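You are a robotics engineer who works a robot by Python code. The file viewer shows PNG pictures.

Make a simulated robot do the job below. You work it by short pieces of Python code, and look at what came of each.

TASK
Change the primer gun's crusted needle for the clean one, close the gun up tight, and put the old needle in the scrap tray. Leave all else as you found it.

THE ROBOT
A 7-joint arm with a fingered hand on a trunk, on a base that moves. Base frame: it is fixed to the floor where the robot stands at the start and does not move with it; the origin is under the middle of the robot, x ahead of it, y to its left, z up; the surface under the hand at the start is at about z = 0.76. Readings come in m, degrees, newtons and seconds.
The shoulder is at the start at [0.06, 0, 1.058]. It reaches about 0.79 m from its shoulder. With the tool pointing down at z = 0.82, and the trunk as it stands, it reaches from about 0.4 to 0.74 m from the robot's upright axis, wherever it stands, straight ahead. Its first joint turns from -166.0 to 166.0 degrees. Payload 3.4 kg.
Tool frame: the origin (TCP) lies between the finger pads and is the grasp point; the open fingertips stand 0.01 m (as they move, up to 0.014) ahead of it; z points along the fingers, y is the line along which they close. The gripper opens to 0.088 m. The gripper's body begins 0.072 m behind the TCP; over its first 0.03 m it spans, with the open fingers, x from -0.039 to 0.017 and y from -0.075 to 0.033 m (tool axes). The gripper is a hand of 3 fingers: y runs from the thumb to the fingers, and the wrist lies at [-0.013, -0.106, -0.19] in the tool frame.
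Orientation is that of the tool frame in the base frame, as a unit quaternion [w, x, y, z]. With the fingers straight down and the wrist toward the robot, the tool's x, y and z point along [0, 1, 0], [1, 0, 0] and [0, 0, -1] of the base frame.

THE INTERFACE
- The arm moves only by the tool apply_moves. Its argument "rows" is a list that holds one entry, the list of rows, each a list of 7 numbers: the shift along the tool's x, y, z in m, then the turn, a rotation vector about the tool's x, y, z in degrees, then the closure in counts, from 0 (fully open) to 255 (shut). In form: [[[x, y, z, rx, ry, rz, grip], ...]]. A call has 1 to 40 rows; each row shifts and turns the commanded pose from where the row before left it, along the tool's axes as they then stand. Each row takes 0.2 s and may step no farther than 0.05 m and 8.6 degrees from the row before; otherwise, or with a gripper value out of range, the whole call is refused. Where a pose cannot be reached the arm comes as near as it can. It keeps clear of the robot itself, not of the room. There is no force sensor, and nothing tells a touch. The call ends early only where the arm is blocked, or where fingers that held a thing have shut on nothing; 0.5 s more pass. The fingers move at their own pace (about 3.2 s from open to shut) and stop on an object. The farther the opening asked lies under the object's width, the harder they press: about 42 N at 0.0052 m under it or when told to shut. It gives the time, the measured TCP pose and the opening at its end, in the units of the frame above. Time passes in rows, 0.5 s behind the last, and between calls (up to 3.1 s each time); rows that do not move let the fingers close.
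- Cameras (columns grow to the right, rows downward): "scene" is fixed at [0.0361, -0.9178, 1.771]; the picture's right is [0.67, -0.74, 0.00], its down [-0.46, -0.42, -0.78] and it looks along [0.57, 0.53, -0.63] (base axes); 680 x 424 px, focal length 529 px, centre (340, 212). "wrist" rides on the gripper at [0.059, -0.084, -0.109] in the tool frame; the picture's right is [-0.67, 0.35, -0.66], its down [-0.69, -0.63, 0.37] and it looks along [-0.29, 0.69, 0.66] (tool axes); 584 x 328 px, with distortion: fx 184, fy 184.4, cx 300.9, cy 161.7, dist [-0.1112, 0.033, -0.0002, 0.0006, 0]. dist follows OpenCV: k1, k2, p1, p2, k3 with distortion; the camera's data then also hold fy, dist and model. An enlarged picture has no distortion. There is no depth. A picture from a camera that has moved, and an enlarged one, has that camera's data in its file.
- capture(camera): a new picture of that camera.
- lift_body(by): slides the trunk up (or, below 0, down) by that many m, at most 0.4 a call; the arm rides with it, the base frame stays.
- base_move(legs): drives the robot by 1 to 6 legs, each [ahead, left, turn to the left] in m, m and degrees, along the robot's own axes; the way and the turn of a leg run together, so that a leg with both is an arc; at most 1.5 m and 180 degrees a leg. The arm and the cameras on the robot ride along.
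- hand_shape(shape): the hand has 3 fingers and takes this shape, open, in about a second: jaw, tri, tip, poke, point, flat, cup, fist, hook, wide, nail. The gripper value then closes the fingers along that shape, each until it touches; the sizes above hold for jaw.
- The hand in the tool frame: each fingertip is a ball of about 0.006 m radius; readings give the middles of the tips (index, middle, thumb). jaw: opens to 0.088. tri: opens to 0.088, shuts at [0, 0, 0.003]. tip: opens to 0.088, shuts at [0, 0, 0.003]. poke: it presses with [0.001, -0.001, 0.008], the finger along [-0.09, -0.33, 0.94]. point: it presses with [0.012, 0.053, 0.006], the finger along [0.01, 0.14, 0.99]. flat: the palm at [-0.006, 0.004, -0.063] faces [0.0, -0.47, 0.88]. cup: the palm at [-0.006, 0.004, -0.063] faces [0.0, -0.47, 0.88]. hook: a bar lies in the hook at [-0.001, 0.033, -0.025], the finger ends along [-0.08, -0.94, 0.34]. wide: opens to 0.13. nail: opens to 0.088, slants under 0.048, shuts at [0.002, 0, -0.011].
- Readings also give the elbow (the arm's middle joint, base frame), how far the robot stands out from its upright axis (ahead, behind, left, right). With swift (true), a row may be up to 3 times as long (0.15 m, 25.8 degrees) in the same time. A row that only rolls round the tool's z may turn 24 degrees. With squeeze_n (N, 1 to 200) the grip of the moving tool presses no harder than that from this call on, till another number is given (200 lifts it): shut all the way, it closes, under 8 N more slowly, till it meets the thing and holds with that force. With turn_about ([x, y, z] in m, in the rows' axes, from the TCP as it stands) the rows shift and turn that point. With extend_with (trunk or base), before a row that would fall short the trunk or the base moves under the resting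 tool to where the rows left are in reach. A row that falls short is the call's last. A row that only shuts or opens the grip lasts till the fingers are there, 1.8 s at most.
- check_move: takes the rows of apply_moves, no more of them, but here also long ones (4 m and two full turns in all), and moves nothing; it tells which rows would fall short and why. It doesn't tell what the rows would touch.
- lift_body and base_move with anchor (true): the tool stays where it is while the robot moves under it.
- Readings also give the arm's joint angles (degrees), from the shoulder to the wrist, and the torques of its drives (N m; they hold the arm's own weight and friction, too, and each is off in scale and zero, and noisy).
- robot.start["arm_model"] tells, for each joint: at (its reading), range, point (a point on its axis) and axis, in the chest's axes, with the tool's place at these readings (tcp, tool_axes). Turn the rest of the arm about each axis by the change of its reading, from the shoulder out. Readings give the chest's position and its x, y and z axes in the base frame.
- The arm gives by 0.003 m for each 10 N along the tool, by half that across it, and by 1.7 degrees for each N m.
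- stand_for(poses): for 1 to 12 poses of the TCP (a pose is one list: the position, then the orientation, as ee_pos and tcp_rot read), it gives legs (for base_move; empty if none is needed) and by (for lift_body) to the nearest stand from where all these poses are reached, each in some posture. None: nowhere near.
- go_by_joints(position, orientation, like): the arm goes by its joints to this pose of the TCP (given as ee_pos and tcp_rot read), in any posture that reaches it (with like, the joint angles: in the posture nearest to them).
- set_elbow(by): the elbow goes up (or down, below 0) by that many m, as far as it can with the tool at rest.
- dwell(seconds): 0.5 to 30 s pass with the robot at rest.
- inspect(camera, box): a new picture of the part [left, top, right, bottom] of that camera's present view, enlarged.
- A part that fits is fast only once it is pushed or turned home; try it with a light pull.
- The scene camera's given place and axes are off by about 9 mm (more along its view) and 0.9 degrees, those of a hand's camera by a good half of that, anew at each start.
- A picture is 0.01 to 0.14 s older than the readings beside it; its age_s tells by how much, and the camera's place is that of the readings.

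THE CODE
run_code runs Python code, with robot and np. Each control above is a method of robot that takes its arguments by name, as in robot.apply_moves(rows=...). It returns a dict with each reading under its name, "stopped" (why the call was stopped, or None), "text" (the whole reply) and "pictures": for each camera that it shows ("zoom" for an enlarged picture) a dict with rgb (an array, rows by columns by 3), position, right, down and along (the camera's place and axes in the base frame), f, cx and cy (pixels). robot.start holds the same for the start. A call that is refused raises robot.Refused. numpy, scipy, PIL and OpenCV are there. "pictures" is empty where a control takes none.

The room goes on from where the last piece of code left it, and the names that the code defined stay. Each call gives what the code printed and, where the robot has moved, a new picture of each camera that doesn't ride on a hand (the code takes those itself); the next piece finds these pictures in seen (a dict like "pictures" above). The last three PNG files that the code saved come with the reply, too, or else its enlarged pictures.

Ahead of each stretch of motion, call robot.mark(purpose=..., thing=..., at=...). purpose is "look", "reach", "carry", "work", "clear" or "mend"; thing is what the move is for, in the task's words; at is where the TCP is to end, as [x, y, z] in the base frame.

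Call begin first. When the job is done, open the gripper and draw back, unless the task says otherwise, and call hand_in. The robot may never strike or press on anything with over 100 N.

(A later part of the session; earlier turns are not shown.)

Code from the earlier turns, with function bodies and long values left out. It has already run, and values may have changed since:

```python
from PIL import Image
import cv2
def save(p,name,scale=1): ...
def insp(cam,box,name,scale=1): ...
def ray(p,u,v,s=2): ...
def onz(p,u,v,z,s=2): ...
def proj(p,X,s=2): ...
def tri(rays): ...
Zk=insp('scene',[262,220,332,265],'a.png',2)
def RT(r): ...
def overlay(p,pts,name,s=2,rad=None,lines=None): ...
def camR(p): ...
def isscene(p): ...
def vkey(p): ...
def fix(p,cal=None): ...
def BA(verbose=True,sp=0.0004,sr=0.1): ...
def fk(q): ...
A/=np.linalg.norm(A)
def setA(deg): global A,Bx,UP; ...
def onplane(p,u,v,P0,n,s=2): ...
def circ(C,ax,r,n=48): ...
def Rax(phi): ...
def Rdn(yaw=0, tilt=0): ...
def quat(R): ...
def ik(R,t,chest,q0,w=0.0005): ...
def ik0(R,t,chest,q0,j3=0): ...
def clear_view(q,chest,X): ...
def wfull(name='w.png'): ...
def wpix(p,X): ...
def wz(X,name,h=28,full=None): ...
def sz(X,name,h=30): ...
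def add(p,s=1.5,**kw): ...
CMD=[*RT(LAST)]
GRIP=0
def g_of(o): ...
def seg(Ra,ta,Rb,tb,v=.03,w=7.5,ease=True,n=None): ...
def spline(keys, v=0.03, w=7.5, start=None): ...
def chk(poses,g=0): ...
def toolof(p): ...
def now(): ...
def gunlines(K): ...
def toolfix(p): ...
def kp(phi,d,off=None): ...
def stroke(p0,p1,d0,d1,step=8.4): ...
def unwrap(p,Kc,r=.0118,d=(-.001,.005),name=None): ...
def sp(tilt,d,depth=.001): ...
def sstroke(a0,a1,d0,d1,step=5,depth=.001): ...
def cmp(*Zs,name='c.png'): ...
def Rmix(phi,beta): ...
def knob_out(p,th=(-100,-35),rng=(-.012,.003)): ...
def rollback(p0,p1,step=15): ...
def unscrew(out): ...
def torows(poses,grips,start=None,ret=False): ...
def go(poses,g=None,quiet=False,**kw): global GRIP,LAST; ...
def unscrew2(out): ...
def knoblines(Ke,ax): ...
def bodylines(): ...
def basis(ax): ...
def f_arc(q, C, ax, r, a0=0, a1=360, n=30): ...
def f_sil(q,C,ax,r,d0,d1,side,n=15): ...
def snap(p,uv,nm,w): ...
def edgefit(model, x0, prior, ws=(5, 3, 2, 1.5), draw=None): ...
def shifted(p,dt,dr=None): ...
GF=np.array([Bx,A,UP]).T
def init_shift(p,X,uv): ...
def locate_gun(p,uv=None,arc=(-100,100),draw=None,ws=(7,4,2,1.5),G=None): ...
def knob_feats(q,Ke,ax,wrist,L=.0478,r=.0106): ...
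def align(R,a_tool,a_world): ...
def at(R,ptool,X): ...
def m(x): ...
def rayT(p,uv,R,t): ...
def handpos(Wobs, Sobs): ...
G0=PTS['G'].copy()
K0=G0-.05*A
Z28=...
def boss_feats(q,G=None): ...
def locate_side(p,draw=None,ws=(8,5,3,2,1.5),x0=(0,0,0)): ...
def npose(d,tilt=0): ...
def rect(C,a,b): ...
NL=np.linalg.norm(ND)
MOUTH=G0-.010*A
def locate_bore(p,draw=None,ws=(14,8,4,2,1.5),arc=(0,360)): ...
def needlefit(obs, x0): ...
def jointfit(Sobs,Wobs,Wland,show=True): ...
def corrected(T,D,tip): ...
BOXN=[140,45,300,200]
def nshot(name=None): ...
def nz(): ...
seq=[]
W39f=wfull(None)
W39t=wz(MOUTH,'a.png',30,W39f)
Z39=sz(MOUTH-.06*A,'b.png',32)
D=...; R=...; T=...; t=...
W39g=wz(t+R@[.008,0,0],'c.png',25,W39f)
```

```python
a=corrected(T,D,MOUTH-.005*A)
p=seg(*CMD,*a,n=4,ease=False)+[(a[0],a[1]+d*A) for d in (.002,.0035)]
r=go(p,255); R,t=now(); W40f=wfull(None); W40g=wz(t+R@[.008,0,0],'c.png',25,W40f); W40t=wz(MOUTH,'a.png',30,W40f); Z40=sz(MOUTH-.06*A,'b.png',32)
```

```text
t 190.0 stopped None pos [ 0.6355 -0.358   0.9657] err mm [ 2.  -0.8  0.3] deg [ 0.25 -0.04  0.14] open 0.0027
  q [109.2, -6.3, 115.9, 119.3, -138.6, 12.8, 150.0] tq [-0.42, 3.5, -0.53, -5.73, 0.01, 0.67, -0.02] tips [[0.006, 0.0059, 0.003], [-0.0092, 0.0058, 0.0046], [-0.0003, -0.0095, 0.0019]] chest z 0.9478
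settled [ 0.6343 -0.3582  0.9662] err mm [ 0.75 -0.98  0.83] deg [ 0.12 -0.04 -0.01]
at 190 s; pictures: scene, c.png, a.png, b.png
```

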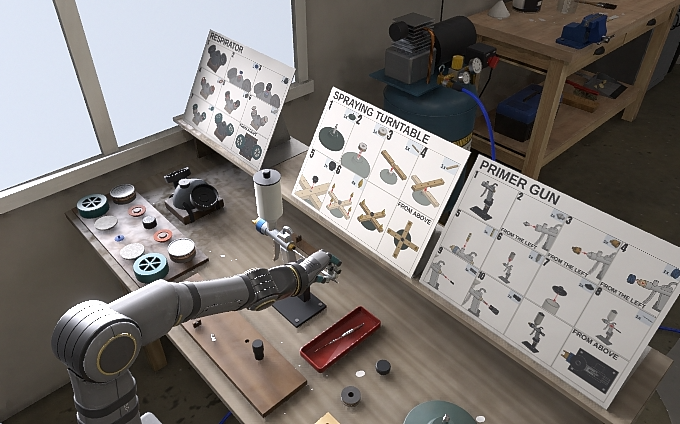

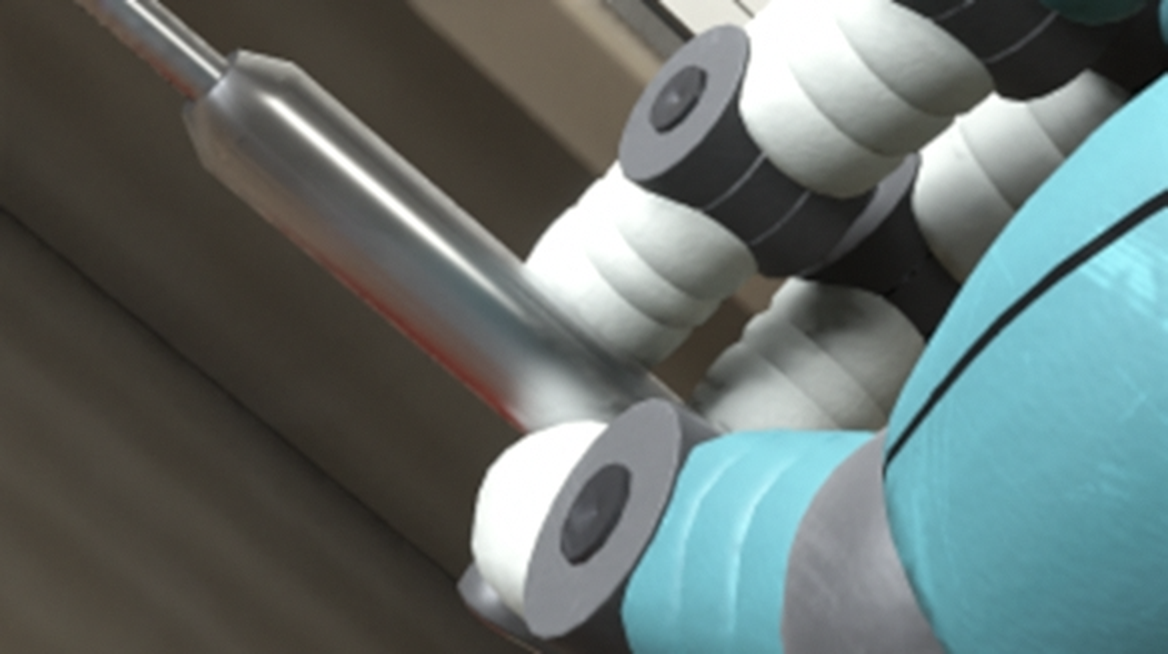

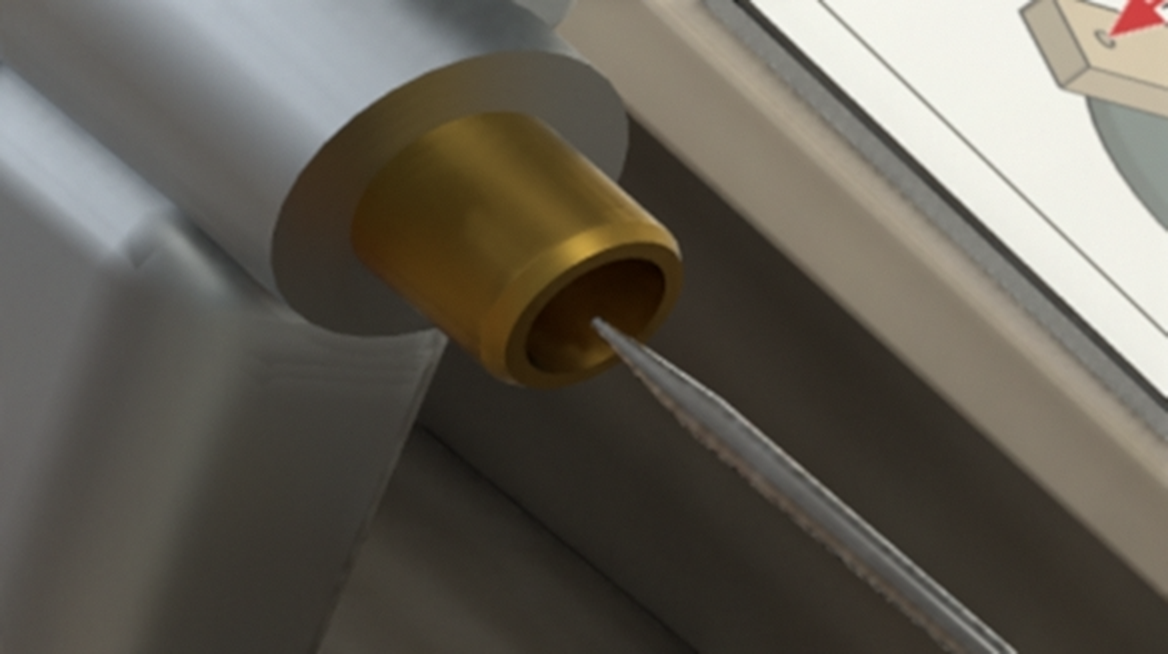

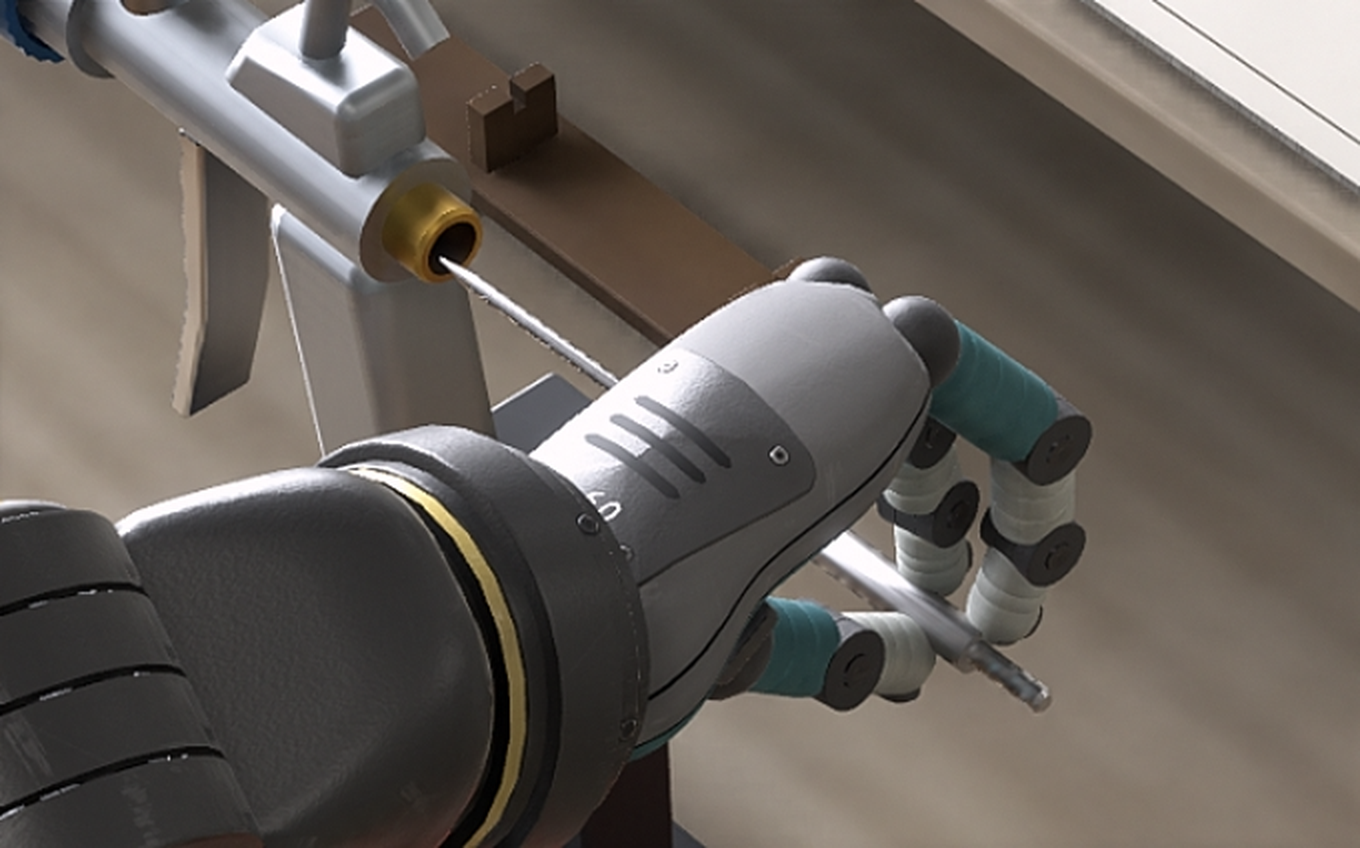

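```python
T,D,R,t=jointfit([(Z40,440,258,NL,1.5),(Z40,1043,702,0,1.5),(Z40,975,655,.0151,3)],[(W40t,594,320,NL,2),(W40g,214,84,.061,8)],[(W40t,596,316,MOUTH,2)])
a=corrected(T,D,MOUTH+.004*A)
robot.mark(purpose='work',thing="clean needle",at=[float(v) for v in a[1]+.1*A])
p=seg(*CMD,*a,n=2,ease=False)+[(a[0],a[1]+d*A) for d in (.005,.011,.017,.021)]
r=go(p,255); R,t=now(); W41f=wfull(None); W41=wz(t+R@[.06,0,0],'a.png',62,W41f); Z41=sz(MOUTH-.06*A,'b.png',32)
```

```text
res [ 0.4 -0.3 -1.1 -0.   1.  -0.4 -0.2  0.4 -0.6  0.4 -0.3 -1.2  0.5 -0.2  0.3]
dir deg [-2.1347  0.9691] tip-mouth [-4.5726 -2.341   1.892 ] tail-K0 [   0.8613 -108.0682   -0.5748] true-cmd [ 1.257  -1.1691 -0.266 ]
in tool: tail [-0.0255 -0.0017  0.0048] tip [ 0.1202 -0.0062  0.0023]
t 191.6 stopped None pos [ 0.6379 -0.3305  0.9659] err mm [ 2.  -0.6  0.4] deg [-0.1   0.16  0.12] open 0.0027
  q [98.4, -14.1, 107.9, 116.6, -119.5, 12.0, 139.0] tq [0.38, 3.58, -0.89, -5.57, -0.13, 0.6, 0.05] tips [[0.006, 0.0059, 0.003], [-0.0092, 0.0058, 0.0046], [-0.0003, -0.0095, 0.0019]] chest z 0.9478
settled [ 0.6361 -0.3312  0.9664] err mm [ 0.15 -1.24  0.83] deg [-0.08  0.17  0.21]
at 192 s; pictures: scene, a.png, b.png
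```

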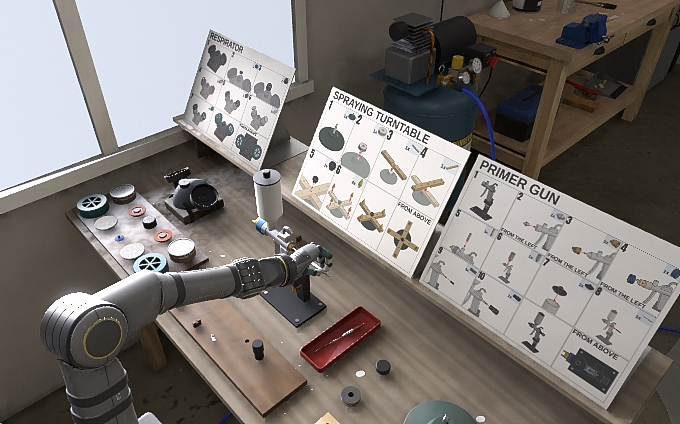

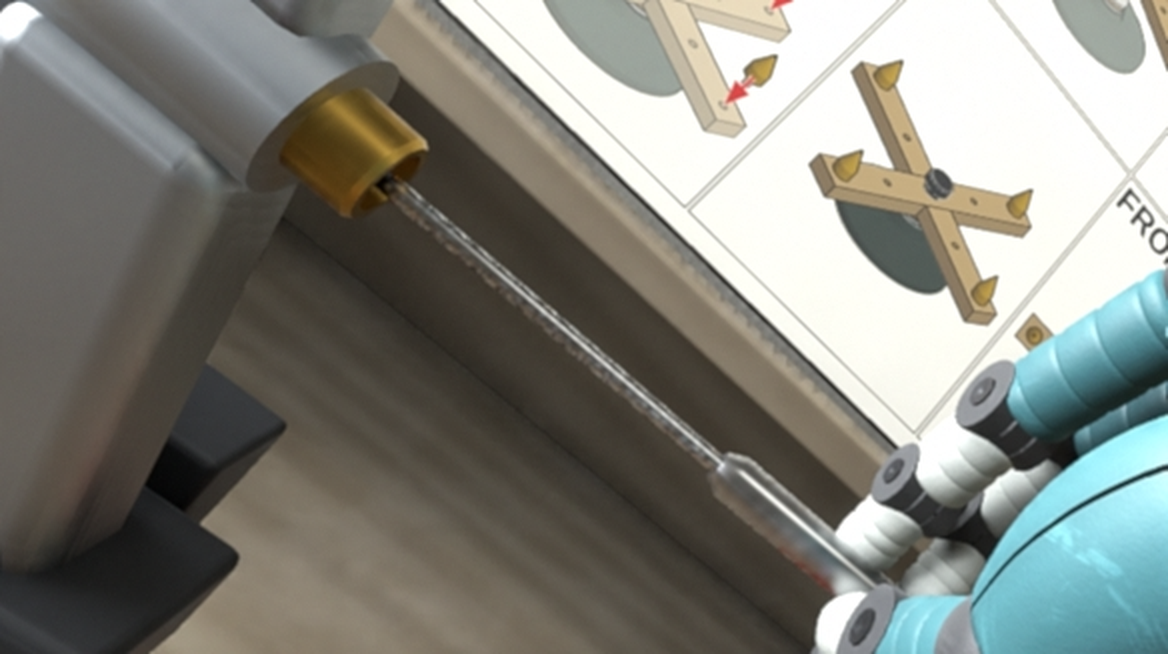

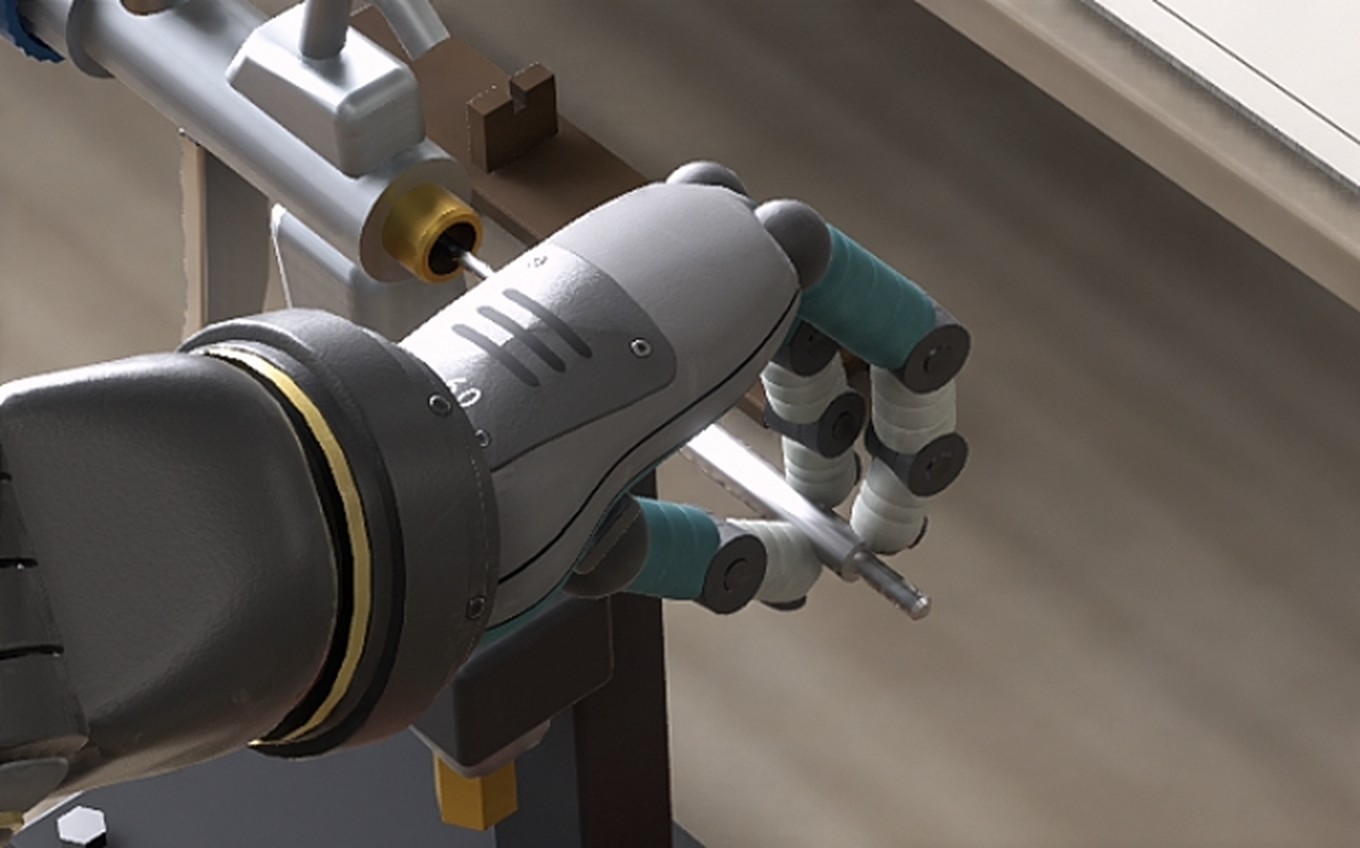

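```python
def axis_dev(p,u,v):
    X=onplane(fix(p),u,v,K0,Bx*.6-UP*.8)-K0; return round((X@A)*1e3,2),round((X@(.8*Bx+.6*UP))*1e3,2)
print(axis_dev(Z41,922,607),axis_dev(Z41,480,268))
R,t=CMD
r=go([(R,t+d*A) for d in (.003,.007,.011,.015,.018)],255); R,t=now(); W42f=wfull(None); W42=wz(t+R@[.05,0,0],'a.png',55,W42f); Z42=sz(MOUTH-.06*A,'b.png',32); W42g=wz(t+R@[.008,0,0],'c.png',25,W42f)
```

```text
(np.float64(-79.76), np.float64(0.61)) (np.float64(32.81), np.float64(0.29))
t 193.0 stopped None pos [ 0.6386 -0.3127  0.9648] err mm [ 1.1 -0.7 -0.7] deg [-0.1   0.16  0.12] open 0.0029
  q [95.7, -18.4, 106.2, 115.0, -113.2, 10.5, 136.9] tq [-0.48, 3.97, -1.71, -5.38, 0.01, 0.63, 0.01] tips [[0.005, 0.0051, 0.0029], [-0.0092, 0.0058, 0.0046], [-0.0011, -0.0097, 0.0018]] chest z 0.9478
settled [ 0.6383 -0.3135  0.9657] err mm [ 0.82 -1.5   0.22] deg [-0.15  0.13  0.18]
at 193 s; pictures: scene, a.png, b.png, c.png
```

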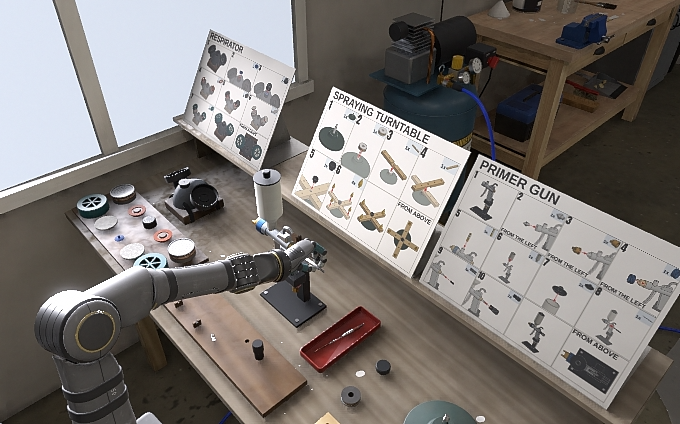

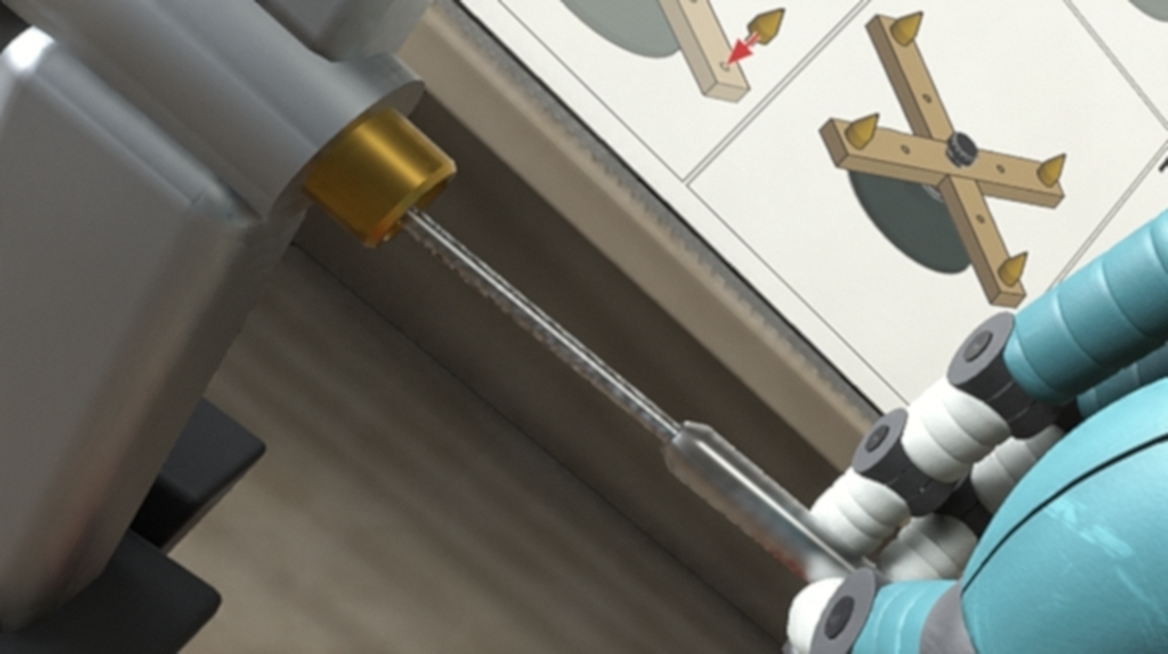

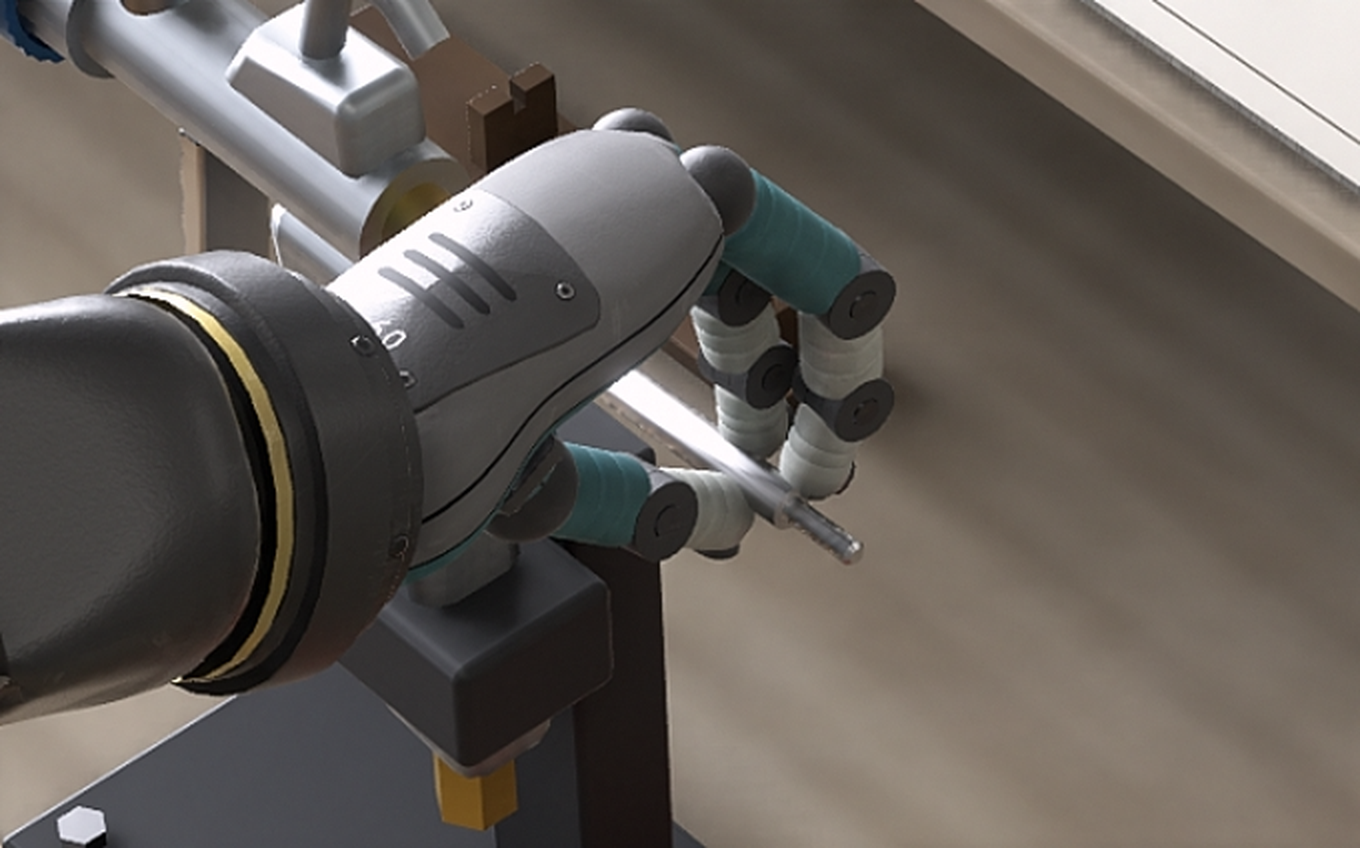

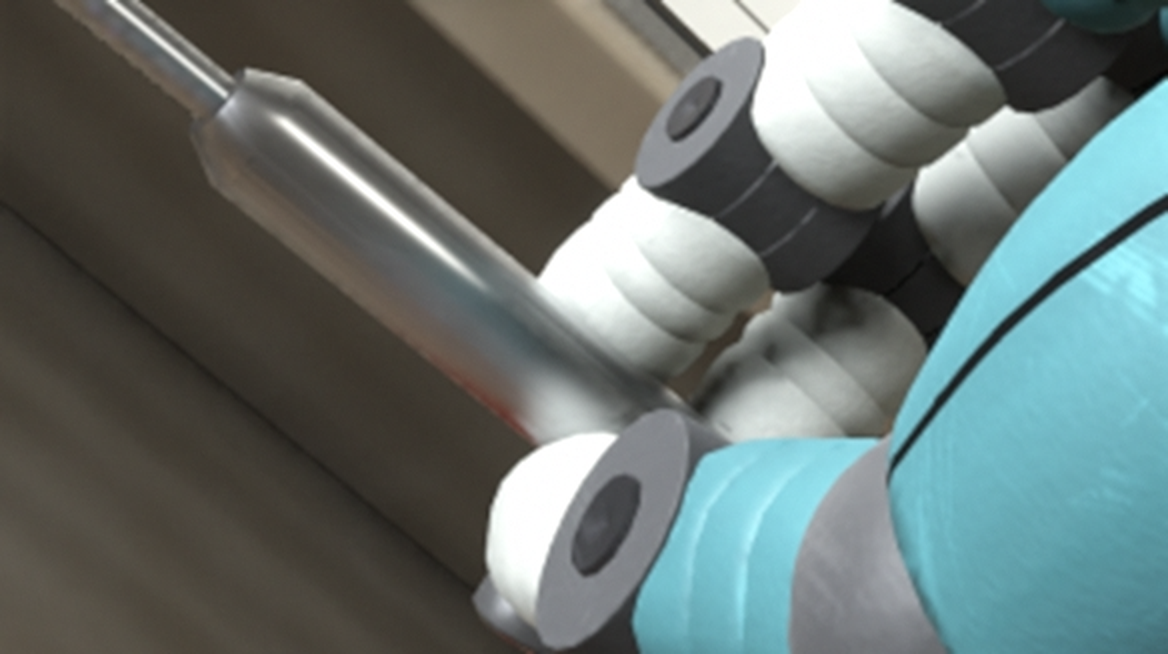

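```python
print(axis_dev(Z42,854,553))
def track(pa,uva,pb,h=9):
    u,v=int(round(uva[0]/2)),int(round(uva[1]/2)); tp=pa['rgb'][v-h:v+h+1,u-h:u+h+1]
    m=cv2.matchTemplate(pb['rgb'],tp,cv2.TM_CCOEFF_NORMED); return m
R,t=CMD
r=go([(R,t+d*A-.0003*(Bx*.8+UP*.6)) for d in (.003,.007,.010)],255); R,t=now(); W43f=wfull(None); W43=wz(t+R@[.04,0,0],'a.png',50,W43f); Z43=sz(MOUTH-.06*A,'b.png',32)
```

```text
(np.float64(-63.02), np.float64(0.8))
t 194.1 stopped None pos [ 0.6385 -0.3032  0.9649] err mm [ 0.5 -1.2 -0.5] deg [-0.1   0.16  0.12] open 0.0029
  q [94.3, -21.2, 105.0, 114.0, -109.2, 9.3, 135.4] tq [0.25, 4.55, -1.7, -4.91, -0.15, 0.61, 0.05] tips [[0.005, 0.0051, 0.0029], [-0.0092, 0.0058, 0.0046], [-0.0011, -0.0097, 0.0018]] chest z 0.9478
settled [ 0.6369 -0.3037  0.9667] err mm [-1.07 -1.74  1.31] deg [-0.09  0.17  0.19]
at 194 s; pictures: scene, a.png, b.png
```

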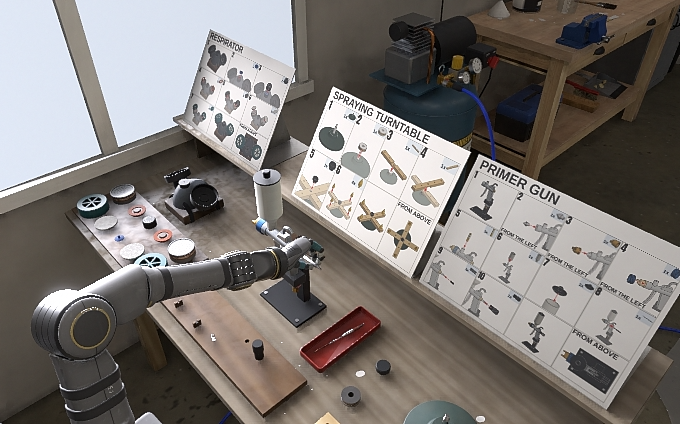

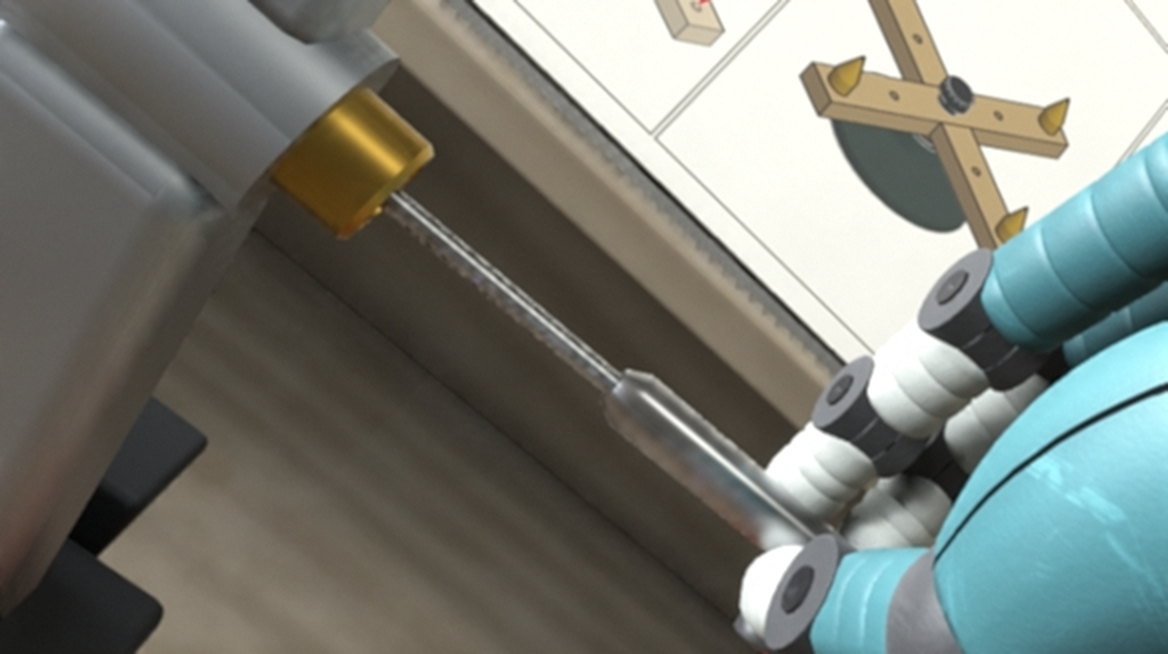

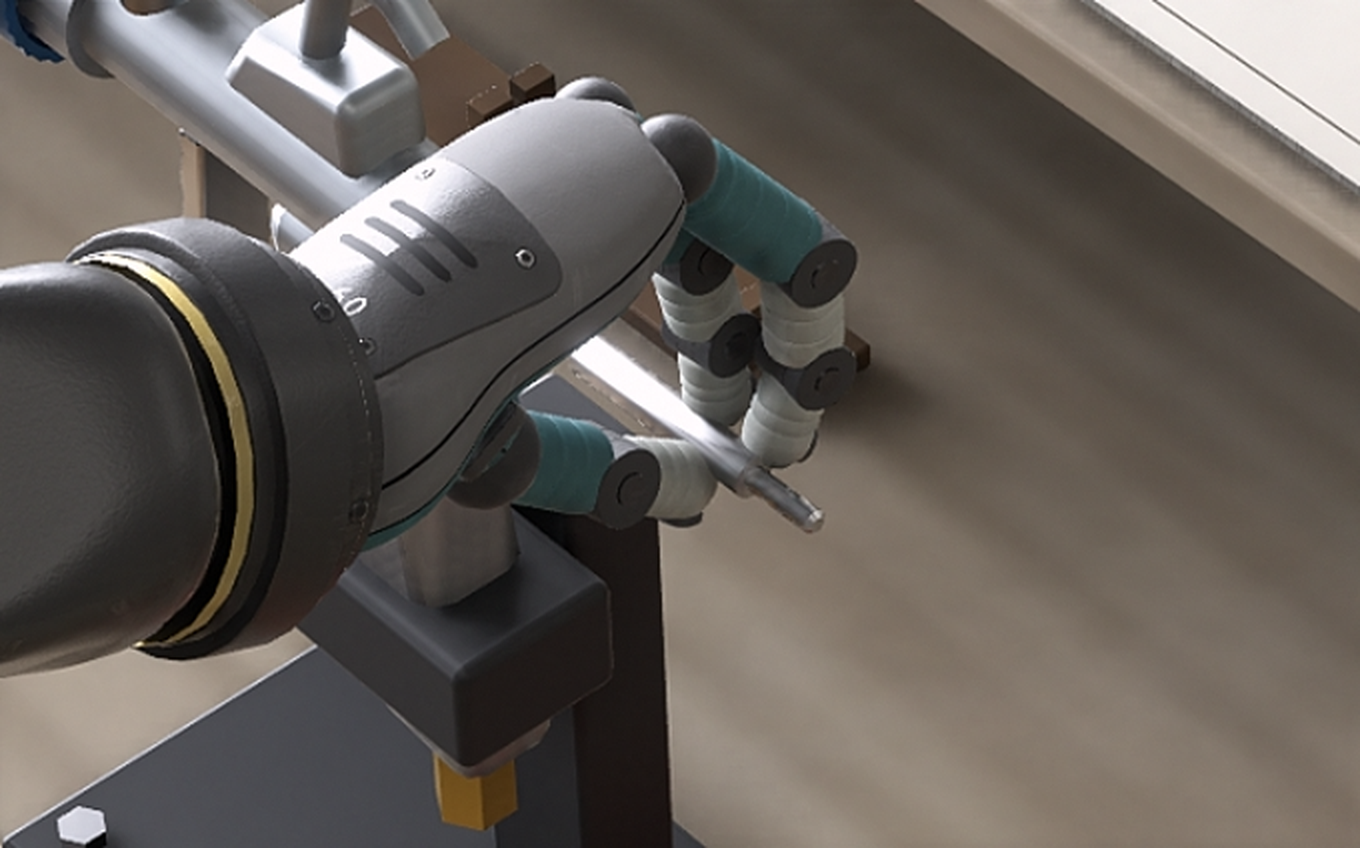

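```python
print(axis_dev(Z43,816,521))
R,t=CMD
r=go([(R,t+d*A-.0003*(Bx*.8+UP*.6)) for d in (.004,.010,.016,.022,.028,.033,.038)],255); R,t=now(); W44f=wfull(None); W44=wz(t+R@[.02,0,0],'a.png',40,W44f); Z44=sz(MOUTH-.06*A,'b.png',32)
```

```text
(np.float64(-53.33), np.float64(1.15))
t 196.0 stopped None pos [ 0.6424 -0.2651  0.9647] err mm [ 1.5 -1.  -0.5] deg [-0.1   0.16  0.12] open 0.0035
  q [88.2, -47.4, 91.1, 109.7, -96.5, -8.8, 144.1] tq [0.04, 6.22, -4.22, -4.38, 0.04, 0.55, 0.07] tips [[0.004, 0.0049, 0.0039], [-0.0078, 0.0058, 0.0023], [-0.0011, -0.0097, 0.0018]] chest z 0.948
settled [ 0.6417 -0.2666  0.9654] err mm [ 0.75 -2.49  0.23] deg [-0.02  0.15  0.2 ]
at 196 s; pictures: scene, a.png, b.png
```

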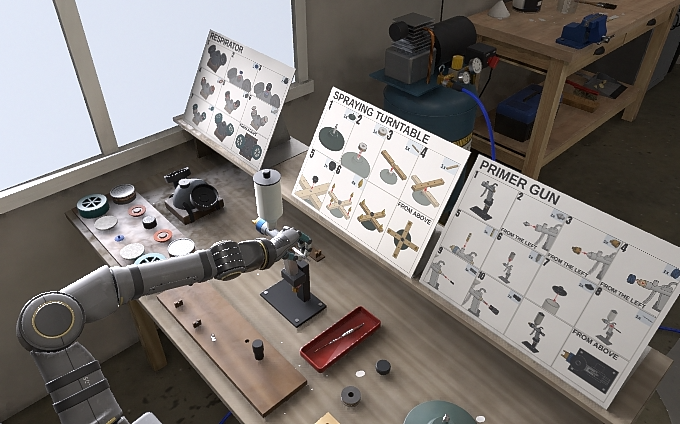

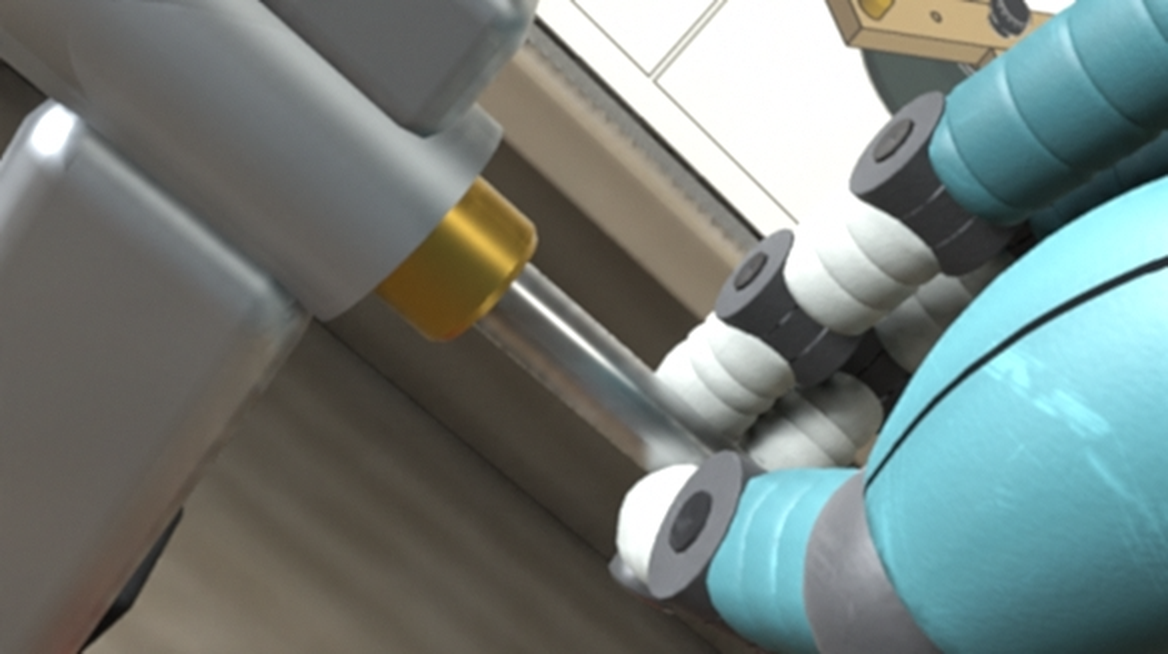

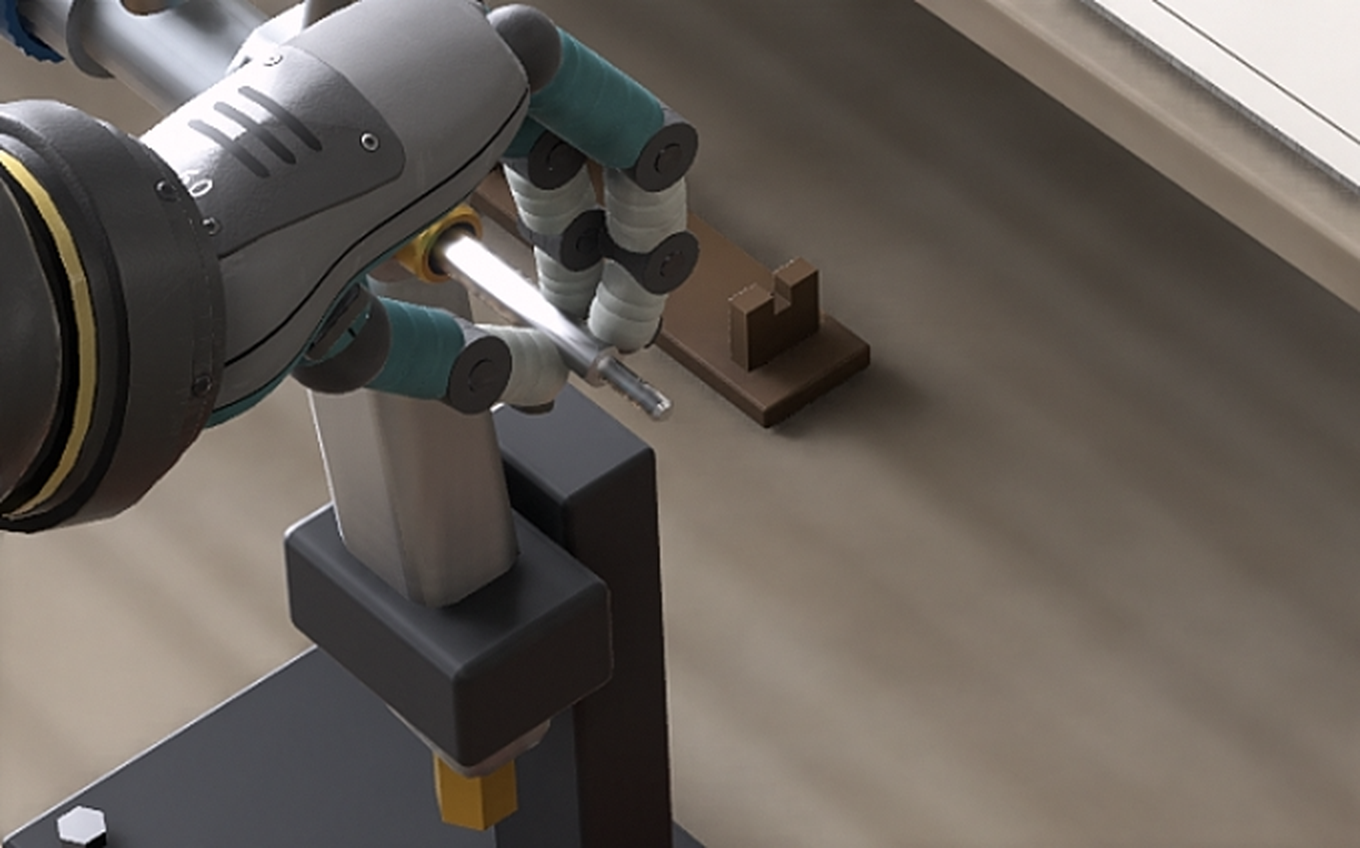

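```python
print(axis_dev(Z44,664,409))
print('hook',GF.T@(onplane(fix(Zk),612,241,G0,Bx)-K0),GF.T@(onplane(fix(Zk),588,258,G0,Bx)-K0))
R,t=CMD
r=go([(R,t+d*A) for d in (.003,.006)],255,quiet=True)
Z45=sz(MOUTH-.06*A,'c.png',32)
CMD[1]=CMD[1]+GF@np.array([.0005,-.0005,0])
dg=-.0095+.0175
p=seg(*CMD,*npose(dg),w=7); c=chk(p+[npose(.029)])
if 'every row is in reach' in c['text']:
    r=go([tuple(CMD)]+p,g_of(.022)); R,t=now(); W46=wz(K0+.02*A,'a.png',40); Z46=sz(K0+.02*A,'b.png',22)
```

```text
(np.float64(-15.54), np.float64(0.44))
hook [0.     0.0375 0.0499] [0.     0.0425 0.0441]
every row is in reach
fingertips at the last pose, as now bent (base frame): [[0.65, -0.244, 0.959], [0.65, -0.256, 0.959], [0.635, -0.248, 0.96]]
t 199.7 stopped None pos [ 0.6434 -0.2688  0.9623] err mm [ 0.7 -0.5 -0.1] deg [-0.16  0.01  0.08] open 0.0206
  q [112.8, -54.6, 89.9, 79.2, -118.7, -59.8, 169.5] tq [0.37, 10.26, -4.43, -3.35, 0.15, 0.46, -0.02] tips [[0.0049, 0.0172, 0.0028], [-0.0087, 0.0169, 0.0045], [-0.0002, -0.0174, 0.0032]] chest z 0.948
settled [ 0.6439 -0.2702  0.9635] err mm [ 1.16 -1.9   1.07] deg [-0.12  0.06  0.15]
at 200 s; pictures: scene, c.png, a.png, b.png
```

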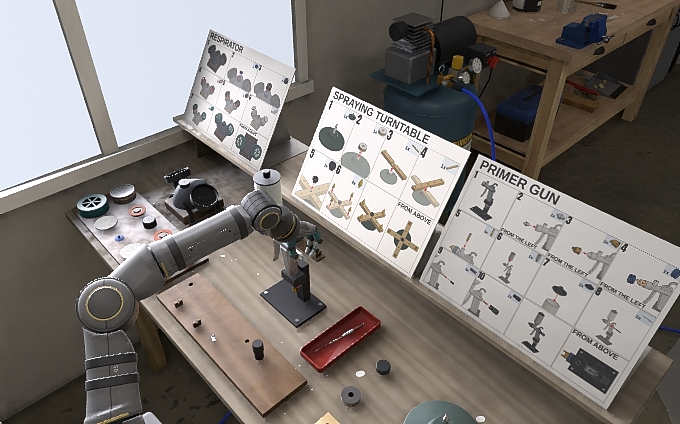

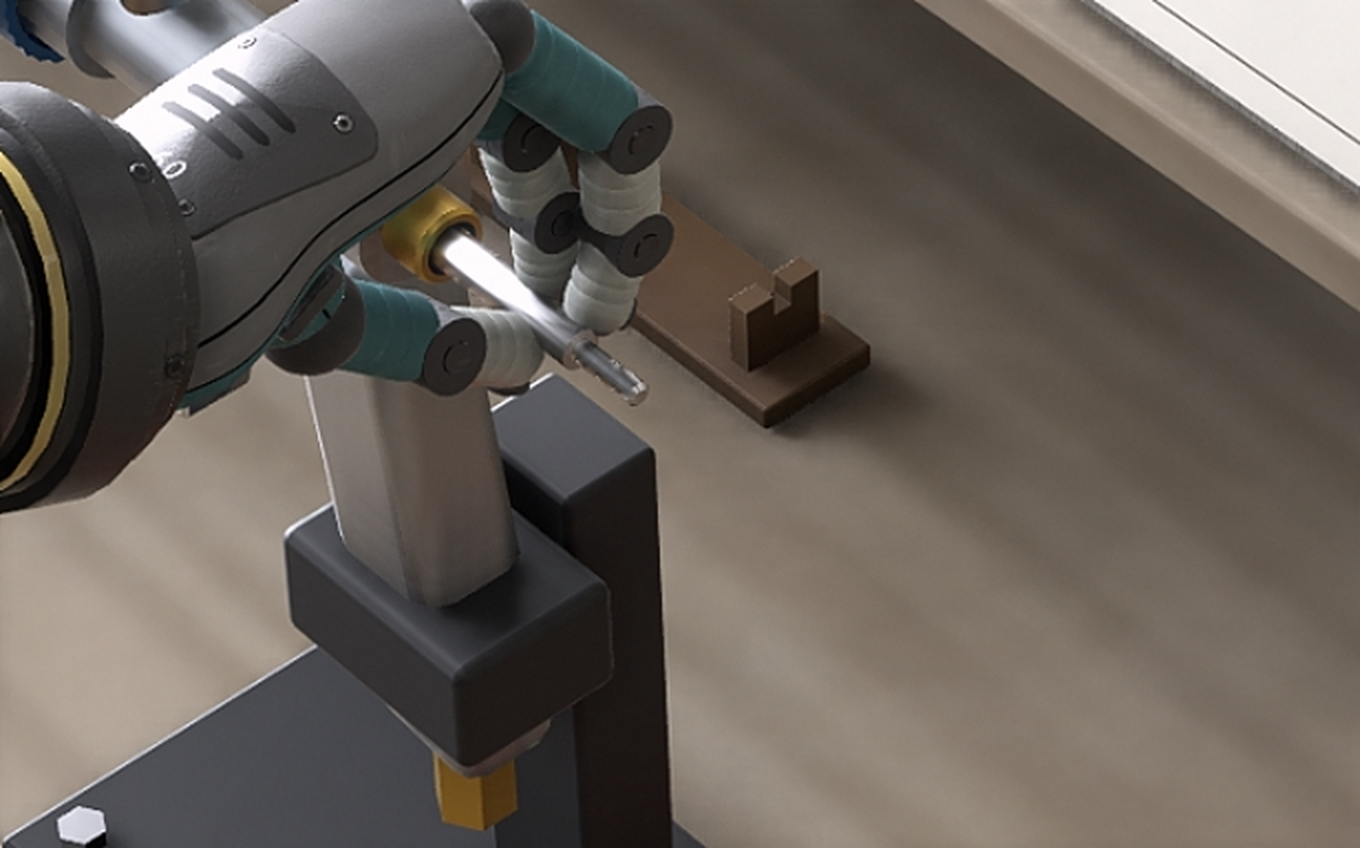

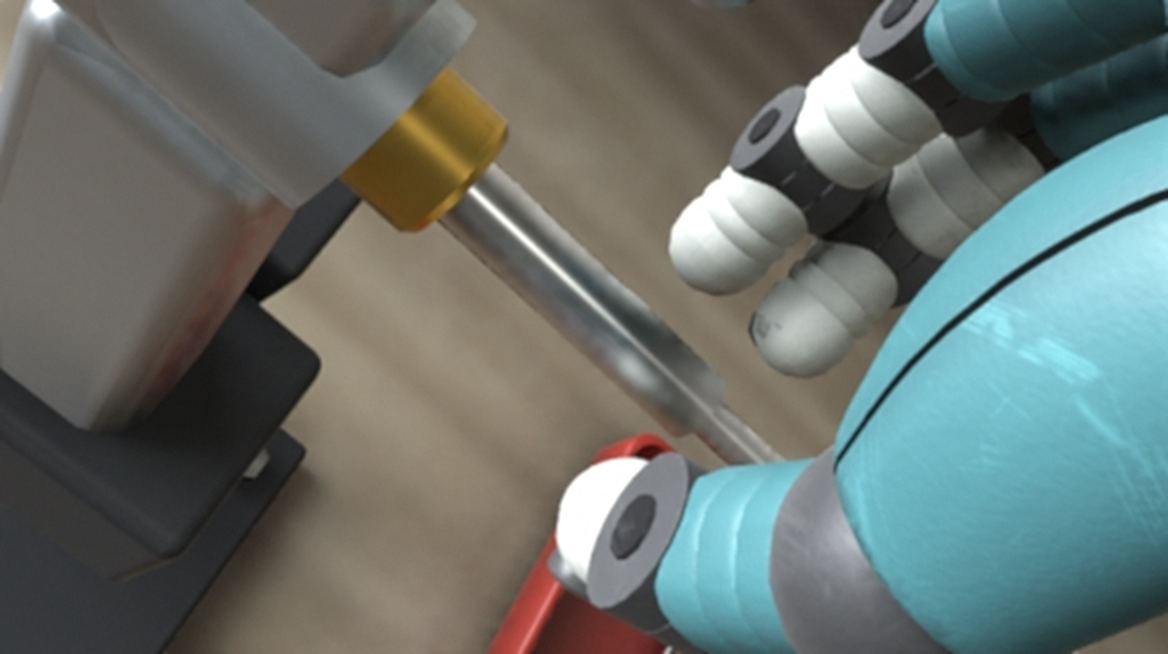

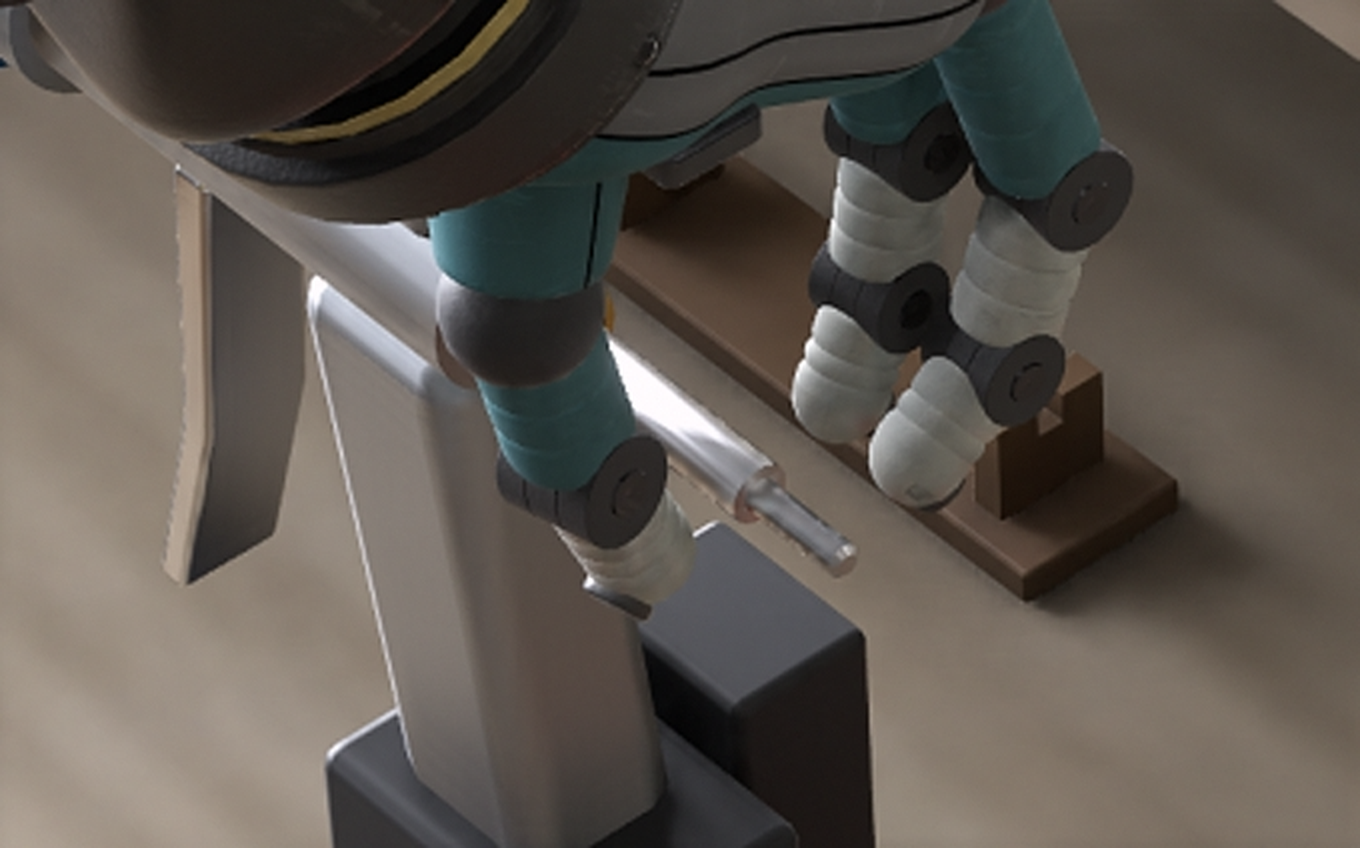

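```python
print(axis_dev(Z46,846,563),'old',axis_dev(Z28,735,471))
R46,t46,_=locate_side(W46); print(GF.T@(t46-CMD[1])*1e3)
CMD[1]=CMD[1]+.7*(t46-CMD[1])
d0=(CMD[1]-K0)@A; print(d0)
p=[npose(d0)]+[npose(d0)]+[npose(d0+d) for d in (.003,.008,.013,.017,.0195,.021,.022)]
c=chk(p)
if 'every row is in reach' in c['text']:
    r=go(p,[GRIP]+[255]*(len(p)-1),squeeze_n=14); R,t=now(); W47=wz(K0+.03*A,'a.png',35); Z47=sz(K0+.02*A,'b.png',22)
```

```text
(np.float64(-10.88), np.float64(-0.94)) old (np.float64(9.57), np.float64(-0.38))
[ 0.5457 -1.3181  0.7478]
0.0070478624154995334
every row is in reach
fingertips at the last pose, as now bent (base frame): [[0.662, -0.243, 0.959], [0.661, -0.257, 0.958], [0.627, -0.245, 0.959]]
t 202.7 stopped None pos [ 0.6437 -0.2466  0.9613] err mm [-0.7  0.7 -1.1] deg [-0.08 -0.08  0.08] open 0.0012
  q [112.4, -58.1, 87.7, 76.1, -116.1, -62.3, 172.4] tq [0.24, 9.78, -4.27, -2.94, 0.17, 0.5, 0.04] tips [[0.0053, 0.0078, 0.0039], [-0.0086, 0.0058, 0.004], [0.0001, -0.008, 0.0018]] chest z 0.947
settled [ 0.6448 -0.248   0.9634] err mm [ 0.37 -0.72  1.02] deg [-0.13 -0.07  0.22]
at 203 s; pictures: scene, a.png, b.png
```

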